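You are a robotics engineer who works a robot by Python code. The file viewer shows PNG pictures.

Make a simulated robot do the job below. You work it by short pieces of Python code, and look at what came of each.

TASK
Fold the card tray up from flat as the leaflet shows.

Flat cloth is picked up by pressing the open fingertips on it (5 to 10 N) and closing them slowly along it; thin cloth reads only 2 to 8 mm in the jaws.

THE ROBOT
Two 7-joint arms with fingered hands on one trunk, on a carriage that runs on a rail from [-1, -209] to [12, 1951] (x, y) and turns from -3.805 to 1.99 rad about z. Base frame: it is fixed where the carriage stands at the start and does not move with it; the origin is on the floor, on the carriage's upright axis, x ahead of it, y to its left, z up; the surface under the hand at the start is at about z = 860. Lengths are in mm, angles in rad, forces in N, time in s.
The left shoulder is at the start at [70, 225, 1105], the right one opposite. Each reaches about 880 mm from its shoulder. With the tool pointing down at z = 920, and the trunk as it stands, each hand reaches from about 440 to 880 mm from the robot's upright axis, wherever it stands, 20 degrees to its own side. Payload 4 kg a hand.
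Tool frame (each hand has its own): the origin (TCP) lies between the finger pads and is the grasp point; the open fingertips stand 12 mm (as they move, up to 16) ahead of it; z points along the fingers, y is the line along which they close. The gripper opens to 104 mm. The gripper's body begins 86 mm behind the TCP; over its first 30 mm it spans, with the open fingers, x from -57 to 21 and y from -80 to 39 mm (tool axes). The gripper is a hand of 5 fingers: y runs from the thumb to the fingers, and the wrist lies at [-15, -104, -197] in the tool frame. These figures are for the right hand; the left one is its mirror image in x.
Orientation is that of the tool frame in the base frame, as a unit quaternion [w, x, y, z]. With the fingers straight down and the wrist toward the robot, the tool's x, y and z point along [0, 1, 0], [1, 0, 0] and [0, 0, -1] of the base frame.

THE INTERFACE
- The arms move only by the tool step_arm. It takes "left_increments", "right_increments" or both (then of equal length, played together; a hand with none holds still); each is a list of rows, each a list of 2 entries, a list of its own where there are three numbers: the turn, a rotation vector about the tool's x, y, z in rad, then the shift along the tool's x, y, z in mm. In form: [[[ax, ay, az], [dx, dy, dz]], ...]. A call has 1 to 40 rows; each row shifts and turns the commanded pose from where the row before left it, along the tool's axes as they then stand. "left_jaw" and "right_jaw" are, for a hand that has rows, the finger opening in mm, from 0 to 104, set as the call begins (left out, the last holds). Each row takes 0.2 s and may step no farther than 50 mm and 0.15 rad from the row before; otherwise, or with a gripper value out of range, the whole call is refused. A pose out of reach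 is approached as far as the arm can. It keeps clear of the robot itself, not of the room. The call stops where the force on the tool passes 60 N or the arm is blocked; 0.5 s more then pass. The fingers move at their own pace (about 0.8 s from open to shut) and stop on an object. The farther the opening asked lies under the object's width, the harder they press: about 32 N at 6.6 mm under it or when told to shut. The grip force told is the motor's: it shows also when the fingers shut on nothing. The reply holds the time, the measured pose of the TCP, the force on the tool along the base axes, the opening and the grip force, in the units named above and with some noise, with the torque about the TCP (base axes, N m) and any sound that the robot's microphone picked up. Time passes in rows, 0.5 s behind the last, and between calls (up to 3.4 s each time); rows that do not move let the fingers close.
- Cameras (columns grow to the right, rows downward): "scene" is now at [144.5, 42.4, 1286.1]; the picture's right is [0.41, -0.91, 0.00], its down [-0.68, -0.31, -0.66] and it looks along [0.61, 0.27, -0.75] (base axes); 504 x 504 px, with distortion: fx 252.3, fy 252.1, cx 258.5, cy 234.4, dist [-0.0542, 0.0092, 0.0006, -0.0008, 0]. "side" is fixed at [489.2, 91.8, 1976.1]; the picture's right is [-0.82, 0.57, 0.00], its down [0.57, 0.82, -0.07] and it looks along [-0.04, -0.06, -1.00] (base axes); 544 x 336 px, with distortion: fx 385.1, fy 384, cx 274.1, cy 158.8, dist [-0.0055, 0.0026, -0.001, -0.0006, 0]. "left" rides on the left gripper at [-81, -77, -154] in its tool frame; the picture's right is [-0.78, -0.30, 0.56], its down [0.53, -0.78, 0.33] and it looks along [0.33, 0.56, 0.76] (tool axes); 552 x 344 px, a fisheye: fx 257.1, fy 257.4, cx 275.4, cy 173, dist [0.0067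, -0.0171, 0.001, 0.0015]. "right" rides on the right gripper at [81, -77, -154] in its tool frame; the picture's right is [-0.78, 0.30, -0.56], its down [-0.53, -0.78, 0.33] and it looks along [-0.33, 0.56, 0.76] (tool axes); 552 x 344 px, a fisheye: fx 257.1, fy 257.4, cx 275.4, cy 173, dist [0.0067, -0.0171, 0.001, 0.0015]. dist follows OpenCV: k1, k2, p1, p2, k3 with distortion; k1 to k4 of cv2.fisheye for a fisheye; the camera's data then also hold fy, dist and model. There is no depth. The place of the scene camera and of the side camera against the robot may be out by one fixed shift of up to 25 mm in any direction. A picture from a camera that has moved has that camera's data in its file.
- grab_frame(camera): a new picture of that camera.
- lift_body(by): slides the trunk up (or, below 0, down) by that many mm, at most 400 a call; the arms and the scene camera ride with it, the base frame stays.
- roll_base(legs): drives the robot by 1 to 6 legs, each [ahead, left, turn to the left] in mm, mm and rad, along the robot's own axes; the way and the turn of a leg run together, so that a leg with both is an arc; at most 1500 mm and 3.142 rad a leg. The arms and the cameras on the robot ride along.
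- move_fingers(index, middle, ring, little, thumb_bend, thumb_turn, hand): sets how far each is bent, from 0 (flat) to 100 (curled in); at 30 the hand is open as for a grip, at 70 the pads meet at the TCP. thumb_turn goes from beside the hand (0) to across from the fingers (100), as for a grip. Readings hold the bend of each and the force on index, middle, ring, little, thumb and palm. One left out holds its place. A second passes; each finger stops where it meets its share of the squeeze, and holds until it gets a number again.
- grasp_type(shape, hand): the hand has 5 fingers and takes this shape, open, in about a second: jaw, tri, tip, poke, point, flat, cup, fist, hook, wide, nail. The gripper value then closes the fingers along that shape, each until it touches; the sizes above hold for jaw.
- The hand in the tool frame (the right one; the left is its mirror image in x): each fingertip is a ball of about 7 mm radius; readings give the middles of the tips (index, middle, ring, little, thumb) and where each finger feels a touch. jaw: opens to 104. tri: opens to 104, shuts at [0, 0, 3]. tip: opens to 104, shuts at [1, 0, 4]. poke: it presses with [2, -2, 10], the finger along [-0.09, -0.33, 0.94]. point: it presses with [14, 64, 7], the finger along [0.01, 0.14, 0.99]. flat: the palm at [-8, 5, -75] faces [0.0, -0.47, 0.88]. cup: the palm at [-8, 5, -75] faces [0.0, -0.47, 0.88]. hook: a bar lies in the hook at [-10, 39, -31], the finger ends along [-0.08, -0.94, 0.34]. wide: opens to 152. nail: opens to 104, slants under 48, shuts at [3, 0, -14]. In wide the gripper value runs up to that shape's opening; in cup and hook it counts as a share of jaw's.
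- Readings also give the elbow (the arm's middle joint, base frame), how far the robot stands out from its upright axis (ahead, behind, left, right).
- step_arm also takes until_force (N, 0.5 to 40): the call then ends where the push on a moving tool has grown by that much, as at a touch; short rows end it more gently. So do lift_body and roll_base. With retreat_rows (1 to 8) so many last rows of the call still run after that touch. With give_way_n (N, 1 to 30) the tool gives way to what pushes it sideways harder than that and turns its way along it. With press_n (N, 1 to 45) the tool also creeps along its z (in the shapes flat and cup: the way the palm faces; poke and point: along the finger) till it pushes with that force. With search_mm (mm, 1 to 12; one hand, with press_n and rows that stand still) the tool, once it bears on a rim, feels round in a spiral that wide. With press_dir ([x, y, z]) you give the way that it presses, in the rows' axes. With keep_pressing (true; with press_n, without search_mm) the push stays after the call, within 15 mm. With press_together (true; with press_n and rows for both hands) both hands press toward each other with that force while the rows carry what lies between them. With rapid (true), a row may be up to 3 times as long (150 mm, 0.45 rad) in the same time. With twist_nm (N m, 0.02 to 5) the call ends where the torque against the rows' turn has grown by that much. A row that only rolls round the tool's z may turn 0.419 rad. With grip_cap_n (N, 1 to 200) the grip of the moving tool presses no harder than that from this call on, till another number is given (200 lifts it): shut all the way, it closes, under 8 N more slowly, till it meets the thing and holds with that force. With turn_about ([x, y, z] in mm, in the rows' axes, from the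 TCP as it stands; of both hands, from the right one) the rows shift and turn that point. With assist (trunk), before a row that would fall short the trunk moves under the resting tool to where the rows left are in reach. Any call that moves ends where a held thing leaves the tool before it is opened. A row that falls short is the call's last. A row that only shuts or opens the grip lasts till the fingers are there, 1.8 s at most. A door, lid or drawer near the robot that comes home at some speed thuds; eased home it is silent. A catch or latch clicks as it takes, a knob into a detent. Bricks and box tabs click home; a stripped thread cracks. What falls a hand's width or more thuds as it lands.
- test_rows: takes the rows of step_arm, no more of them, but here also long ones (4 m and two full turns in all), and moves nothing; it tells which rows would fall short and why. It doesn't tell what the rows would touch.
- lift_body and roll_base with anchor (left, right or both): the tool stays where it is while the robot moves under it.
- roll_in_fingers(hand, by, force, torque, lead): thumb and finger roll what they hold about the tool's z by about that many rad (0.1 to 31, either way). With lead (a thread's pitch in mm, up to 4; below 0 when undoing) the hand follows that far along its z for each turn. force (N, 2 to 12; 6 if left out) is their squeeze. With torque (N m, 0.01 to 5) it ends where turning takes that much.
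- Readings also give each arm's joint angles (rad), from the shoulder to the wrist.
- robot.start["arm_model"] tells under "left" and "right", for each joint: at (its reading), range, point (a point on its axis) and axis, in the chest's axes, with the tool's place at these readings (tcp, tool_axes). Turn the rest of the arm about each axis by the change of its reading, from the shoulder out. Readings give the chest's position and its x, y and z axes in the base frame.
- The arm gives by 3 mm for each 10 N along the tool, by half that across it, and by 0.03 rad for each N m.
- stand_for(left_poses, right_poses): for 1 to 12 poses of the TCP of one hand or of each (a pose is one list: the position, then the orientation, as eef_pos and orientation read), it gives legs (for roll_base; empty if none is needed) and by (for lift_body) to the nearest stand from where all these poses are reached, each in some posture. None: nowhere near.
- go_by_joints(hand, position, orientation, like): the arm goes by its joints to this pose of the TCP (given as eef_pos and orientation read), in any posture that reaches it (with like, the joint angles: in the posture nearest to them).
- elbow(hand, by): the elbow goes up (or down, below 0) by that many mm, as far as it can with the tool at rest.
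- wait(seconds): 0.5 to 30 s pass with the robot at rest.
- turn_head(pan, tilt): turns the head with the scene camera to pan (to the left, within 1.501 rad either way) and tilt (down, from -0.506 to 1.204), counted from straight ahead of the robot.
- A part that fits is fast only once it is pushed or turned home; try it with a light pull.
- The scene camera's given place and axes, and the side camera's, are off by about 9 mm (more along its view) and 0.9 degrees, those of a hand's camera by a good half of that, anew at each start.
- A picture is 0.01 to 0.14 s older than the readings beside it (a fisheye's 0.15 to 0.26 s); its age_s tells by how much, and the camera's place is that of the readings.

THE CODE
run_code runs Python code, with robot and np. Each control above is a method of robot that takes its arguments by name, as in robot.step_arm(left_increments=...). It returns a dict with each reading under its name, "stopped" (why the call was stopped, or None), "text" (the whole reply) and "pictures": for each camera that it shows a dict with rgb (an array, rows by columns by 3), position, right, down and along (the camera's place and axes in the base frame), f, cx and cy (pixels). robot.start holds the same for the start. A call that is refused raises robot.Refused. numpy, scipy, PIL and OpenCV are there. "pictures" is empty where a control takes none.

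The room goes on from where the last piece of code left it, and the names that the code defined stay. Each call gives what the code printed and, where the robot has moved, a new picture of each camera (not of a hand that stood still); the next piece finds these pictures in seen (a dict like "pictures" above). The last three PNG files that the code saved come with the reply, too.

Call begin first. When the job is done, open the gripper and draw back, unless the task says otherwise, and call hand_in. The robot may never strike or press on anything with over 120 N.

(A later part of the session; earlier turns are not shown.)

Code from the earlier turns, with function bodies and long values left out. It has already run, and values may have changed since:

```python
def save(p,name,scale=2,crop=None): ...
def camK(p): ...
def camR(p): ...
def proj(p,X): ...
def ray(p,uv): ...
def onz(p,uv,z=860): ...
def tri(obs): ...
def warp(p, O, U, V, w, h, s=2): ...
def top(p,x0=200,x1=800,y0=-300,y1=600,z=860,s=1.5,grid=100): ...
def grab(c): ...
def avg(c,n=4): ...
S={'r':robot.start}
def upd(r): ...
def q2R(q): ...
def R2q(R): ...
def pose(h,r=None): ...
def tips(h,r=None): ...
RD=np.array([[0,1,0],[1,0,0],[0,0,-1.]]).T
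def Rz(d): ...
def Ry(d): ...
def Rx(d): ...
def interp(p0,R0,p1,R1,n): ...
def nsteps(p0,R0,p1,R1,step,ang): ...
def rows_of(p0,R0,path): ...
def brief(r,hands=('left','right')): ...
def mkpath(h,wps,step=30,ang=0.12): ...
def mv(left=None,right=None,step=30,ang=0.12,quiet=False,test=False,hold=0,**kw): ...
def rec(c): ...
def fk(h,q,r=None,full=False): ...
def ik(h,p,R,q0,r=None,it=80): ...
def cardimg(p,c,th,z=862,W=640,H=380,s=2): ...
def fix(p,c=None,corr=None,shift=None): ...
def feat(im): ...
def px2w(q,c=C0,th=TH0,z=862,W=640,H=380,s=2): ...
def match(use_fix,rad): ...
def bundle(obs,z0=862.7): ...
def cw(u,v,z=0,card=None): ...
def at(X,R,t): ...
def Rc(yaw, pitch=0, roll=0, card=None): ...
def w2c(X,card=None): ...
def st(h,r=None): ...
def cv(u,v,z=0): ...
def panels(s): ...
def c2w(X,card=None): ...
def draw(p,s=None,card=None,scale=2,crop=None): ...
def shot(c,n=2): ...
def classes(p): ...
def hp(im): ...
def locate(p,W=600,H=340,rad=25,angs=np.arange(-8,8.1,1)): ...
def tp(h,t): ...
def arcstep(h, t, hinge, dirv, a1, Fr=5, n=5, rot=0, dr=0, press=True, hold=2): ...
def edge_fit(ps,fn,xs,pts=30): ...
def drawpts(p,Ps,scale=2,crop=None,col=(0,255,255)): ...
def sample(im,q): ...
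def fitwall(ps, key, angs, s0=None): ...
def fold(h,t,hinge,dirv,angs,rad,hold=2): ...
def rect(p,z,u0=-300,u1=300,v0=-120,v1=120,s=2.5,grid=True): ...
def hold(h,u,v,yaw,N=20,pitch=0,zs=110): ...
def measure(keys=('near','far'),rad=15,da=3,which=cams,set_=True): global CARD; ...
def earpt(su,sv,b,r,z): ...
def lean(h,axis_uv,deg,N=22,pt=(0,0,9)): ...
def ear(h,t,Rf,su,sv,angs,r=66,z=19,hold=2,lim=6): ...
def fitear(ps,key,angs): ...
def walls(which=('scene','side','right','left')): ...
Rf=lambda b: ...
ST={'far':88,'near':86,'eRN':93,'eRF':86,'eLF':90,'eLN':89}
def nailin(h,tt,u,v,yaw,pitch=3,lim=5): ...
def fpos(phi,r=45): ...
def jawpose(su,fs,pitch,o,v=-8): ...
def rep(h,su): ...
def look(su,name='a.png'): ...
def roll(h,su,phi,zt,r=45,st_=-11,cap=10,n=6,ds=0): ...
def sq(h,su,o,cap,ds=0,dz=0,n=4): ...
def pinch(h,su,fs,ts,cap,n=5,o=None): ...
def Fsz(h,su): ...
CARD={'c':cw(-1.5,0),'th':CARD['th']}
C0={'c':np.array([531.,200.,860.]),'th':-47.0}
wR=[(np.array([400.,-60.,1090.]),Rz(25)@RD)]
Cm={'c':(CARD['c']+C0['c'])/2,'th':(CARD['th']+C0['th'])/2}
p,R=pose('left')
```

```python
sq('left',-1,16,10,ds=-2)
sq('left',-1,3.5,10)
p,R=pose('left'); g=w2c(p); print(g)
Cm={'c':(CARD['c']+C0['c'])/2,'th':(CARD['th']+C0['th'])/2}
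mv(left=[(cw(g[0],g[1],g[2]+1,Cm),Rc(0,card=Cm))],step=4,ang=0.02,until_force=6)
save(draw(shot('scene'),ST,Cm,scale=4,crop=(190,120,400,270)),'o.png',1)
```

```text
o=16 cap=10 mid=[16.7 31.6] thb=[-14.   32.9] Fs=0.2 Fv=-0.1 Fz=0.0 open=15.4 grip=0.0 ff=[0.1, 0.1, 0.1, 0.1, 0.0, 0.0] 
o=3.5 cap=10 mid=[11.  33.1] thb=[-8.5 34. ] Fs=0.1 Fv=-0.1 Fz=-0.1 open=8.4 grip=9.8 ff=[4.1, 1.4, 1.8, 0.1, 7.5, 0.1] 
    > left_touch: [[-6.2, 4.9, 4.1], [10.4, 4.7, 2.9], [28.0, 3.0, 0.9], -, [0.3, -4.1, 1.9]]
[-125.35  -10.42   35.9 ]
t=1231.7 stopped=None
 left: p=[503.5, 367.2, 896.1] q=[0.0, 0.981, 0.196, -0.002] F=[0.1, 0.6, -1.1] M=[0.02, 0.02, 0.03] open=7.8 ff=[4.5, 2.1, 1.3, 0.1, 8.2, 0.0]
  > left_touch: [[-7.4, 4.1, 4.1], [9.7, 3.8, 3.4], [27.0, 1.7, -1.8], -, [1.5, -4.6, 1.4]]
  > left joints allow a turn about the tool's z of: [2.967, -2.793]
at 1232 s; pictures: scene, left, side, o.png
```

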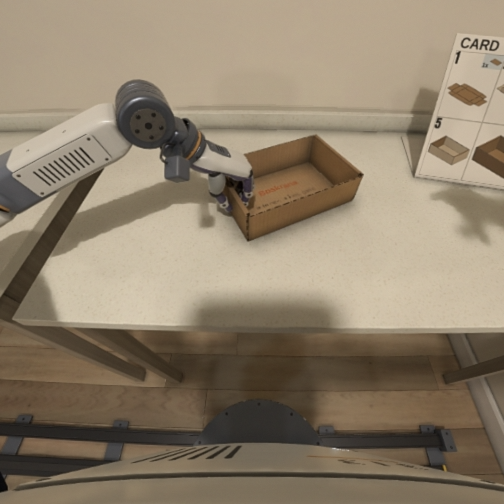

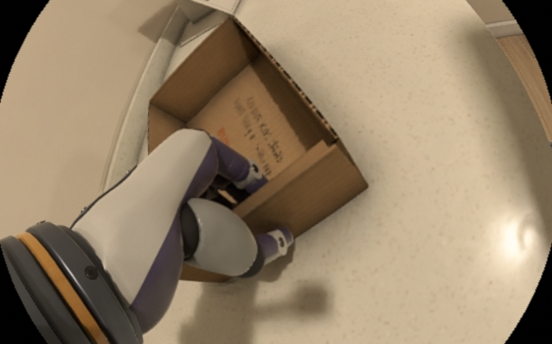

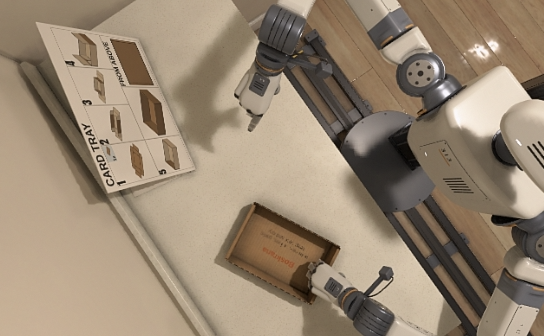

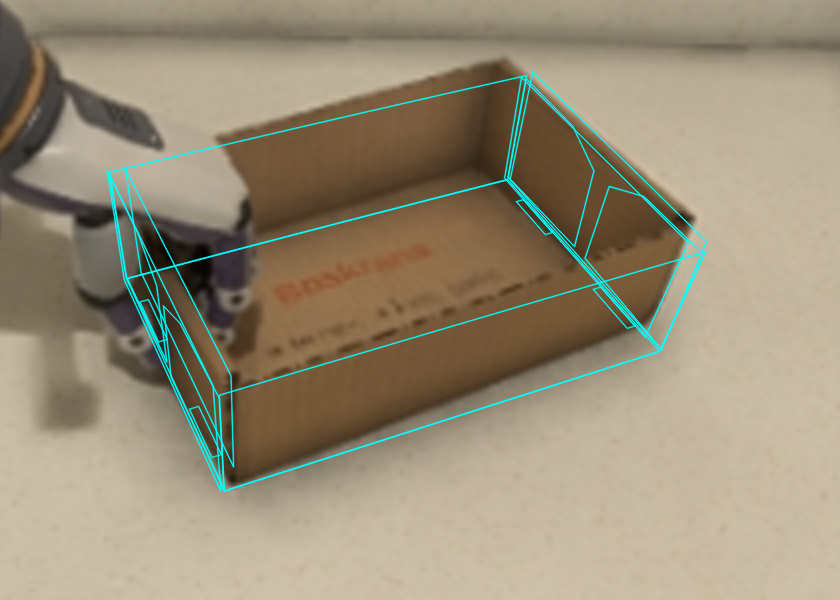

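```python
mv(left=[(cw(g[0],g[1],g[2],C0),Rc(-6,card=C0))],step=4,ang=0.02,until_force=6)
CARD_old=dict(CARD); CARD['c']=C0['c'].copy(); CARD['th']=C0['th']
sq('left',-1,18,10)
sq('left',-1,34,10)
p,R=pose('left')
mv(left=[p+[0,0,110]],step=10,quiet=True)
mv(left=[(np.array([420.,560.,1060.]),Rz(-35)@RD)],step=20,left_jaw=104)
upd(robot.grasp_type(shape='jaw',hand='right'))
upd(robot.wait(seconds=15))
print([l for l in S['r']['text'].split('\n') if 'heard' in l or 'opening' in l])
ps=shot('scene',5); save(ps,'s.png',5,crop=(210,125,410,280))
pd=shot('side',4); save(pd,'d.png',6,crop=(215,165,350,285))
save(draw(pd,ST,C0,scale=4,crop=(200,150,370,300)),'o.png',1)
```

```text
t=1239.7 stopped=None
 left: p=[438.3, 284.0, 894.6] q=[-0.001, 0.948, 0.319, 0.001] F=[0.8, 0.0, 0.6] M=[0.0, -0.03, 0.02] open=5.8 ff=[5.0, 2.6, 0.1, 0.0, 7.6, 0.0]
  > left_touch: [[-6.6, 5.4, 4.1], [10.0, 3.2, 2.9], -, -, [0.4, -5.3, 2.7]]
  > left joints allow a turn about the tool's z of: [3.491, -2.269]
o=18 cap=10 mid=[18.3 30.8] thb=[-15.   31.3] Fs=0.1 Fv=0.1 Fz=-0.1 open=17.0 grip=0.1 ff=[0.0, 0.0, 0.1, 0.1, 0.0, 0.0] 
o=34 cap=10 mid=[27.8 30.7] thb=[-21.5  31.7] Fs=-0.0 Fv=0.1 Fz=-0.1 open=32.2 grip=0.0 ff=[0.1, 0.0, 0.0, 0.1, 0.0, 0.1] 
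t=1250.6 stopped=None
 left: p=[421.3, 558.3, 1061.2] q=[0.002, 0.888, 0.459, -0.001] F=[-0.7, -0.2, 0.5] M=[-0.02, -0.03, 0.0] open=96.8 ff=[0.0, 0.0, 0.0, 0.1, 0.1, 0.0]
  > left joints allow a turn about the tool's z of: [3.316, -2.793]
['left_opening: 96.8', 'right_opening: 101.9']
at 1268 s; pictures: scene, right, left, side, s.png, d.png, o.png
```

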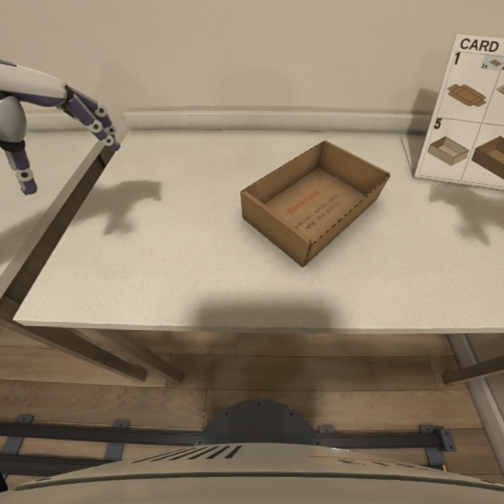

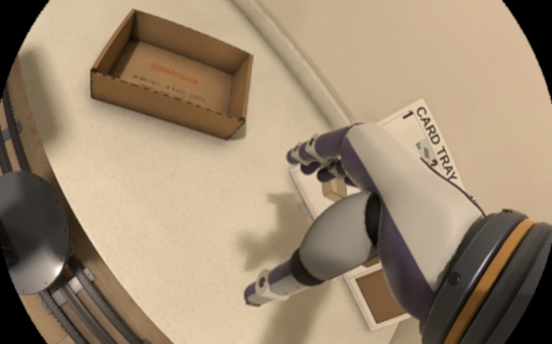

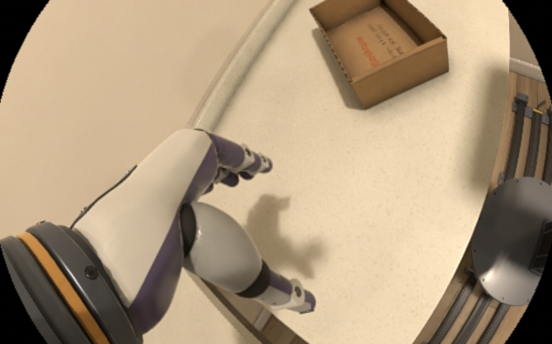

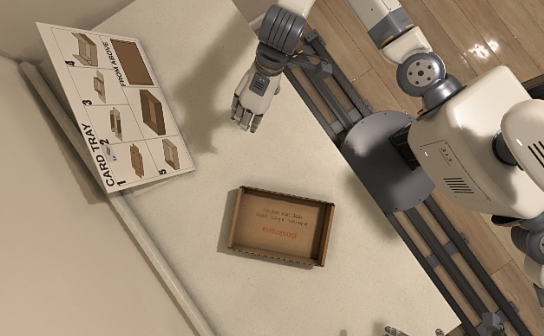

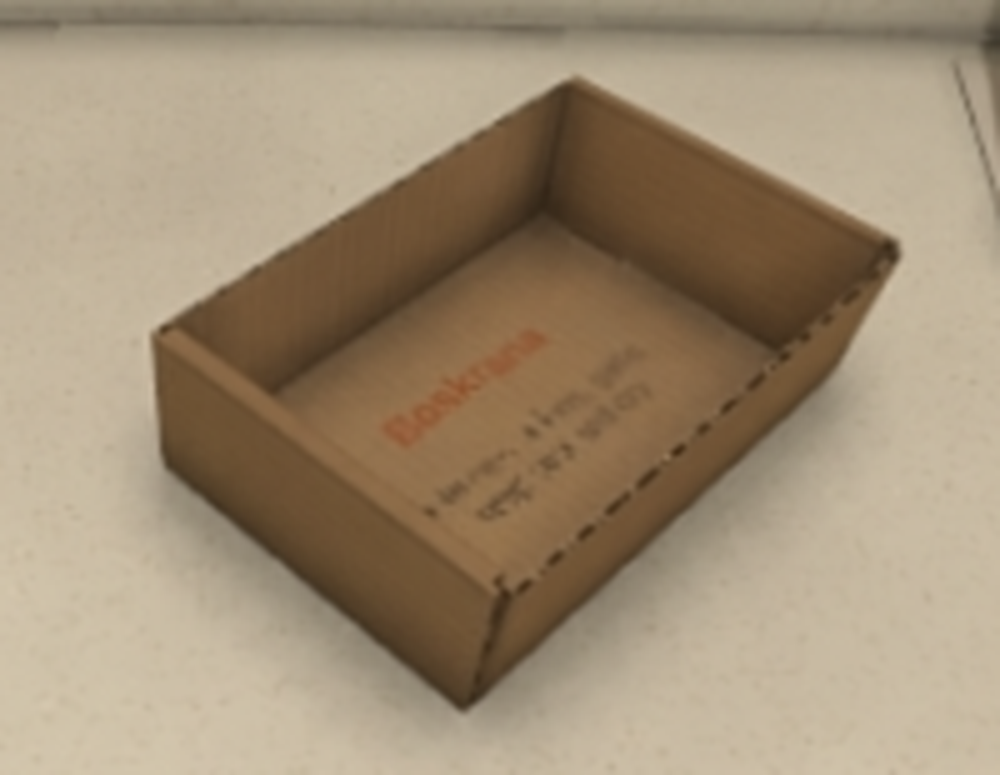

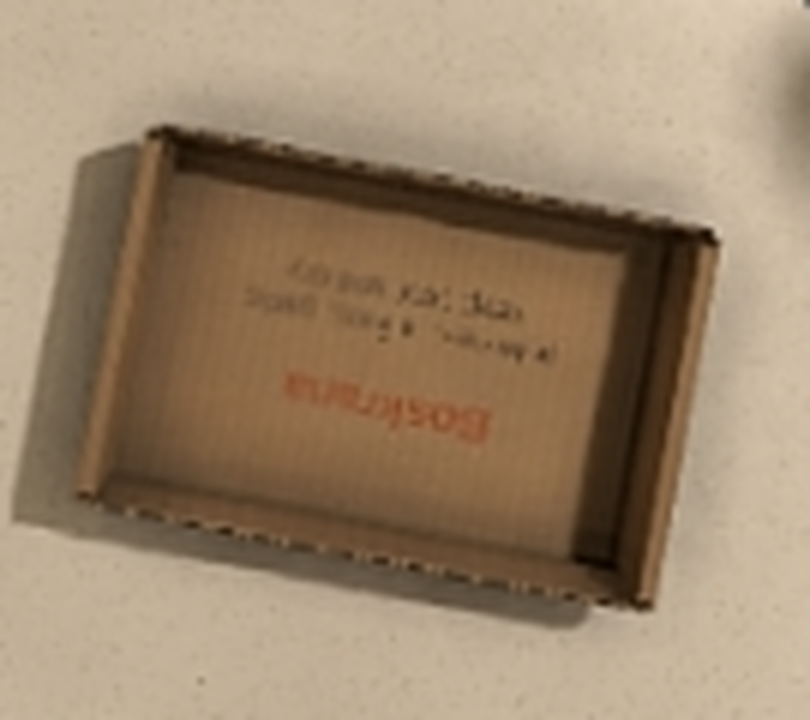

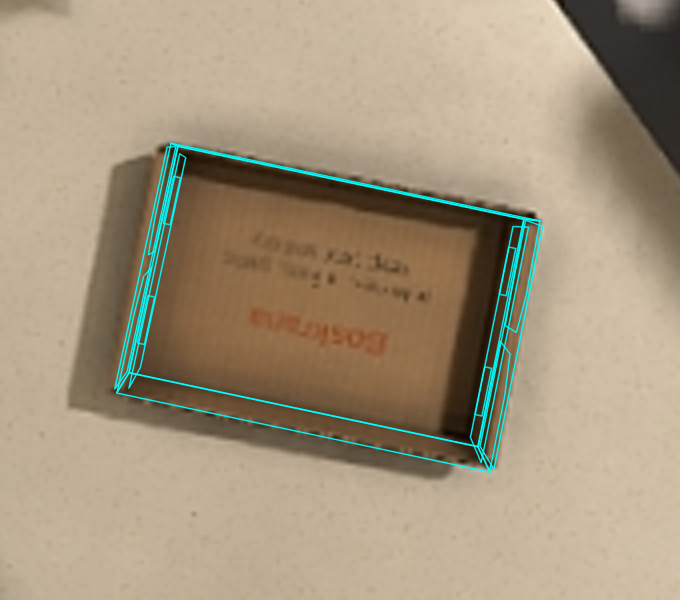

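Request:
hand_in()

```text
Handed in.
```

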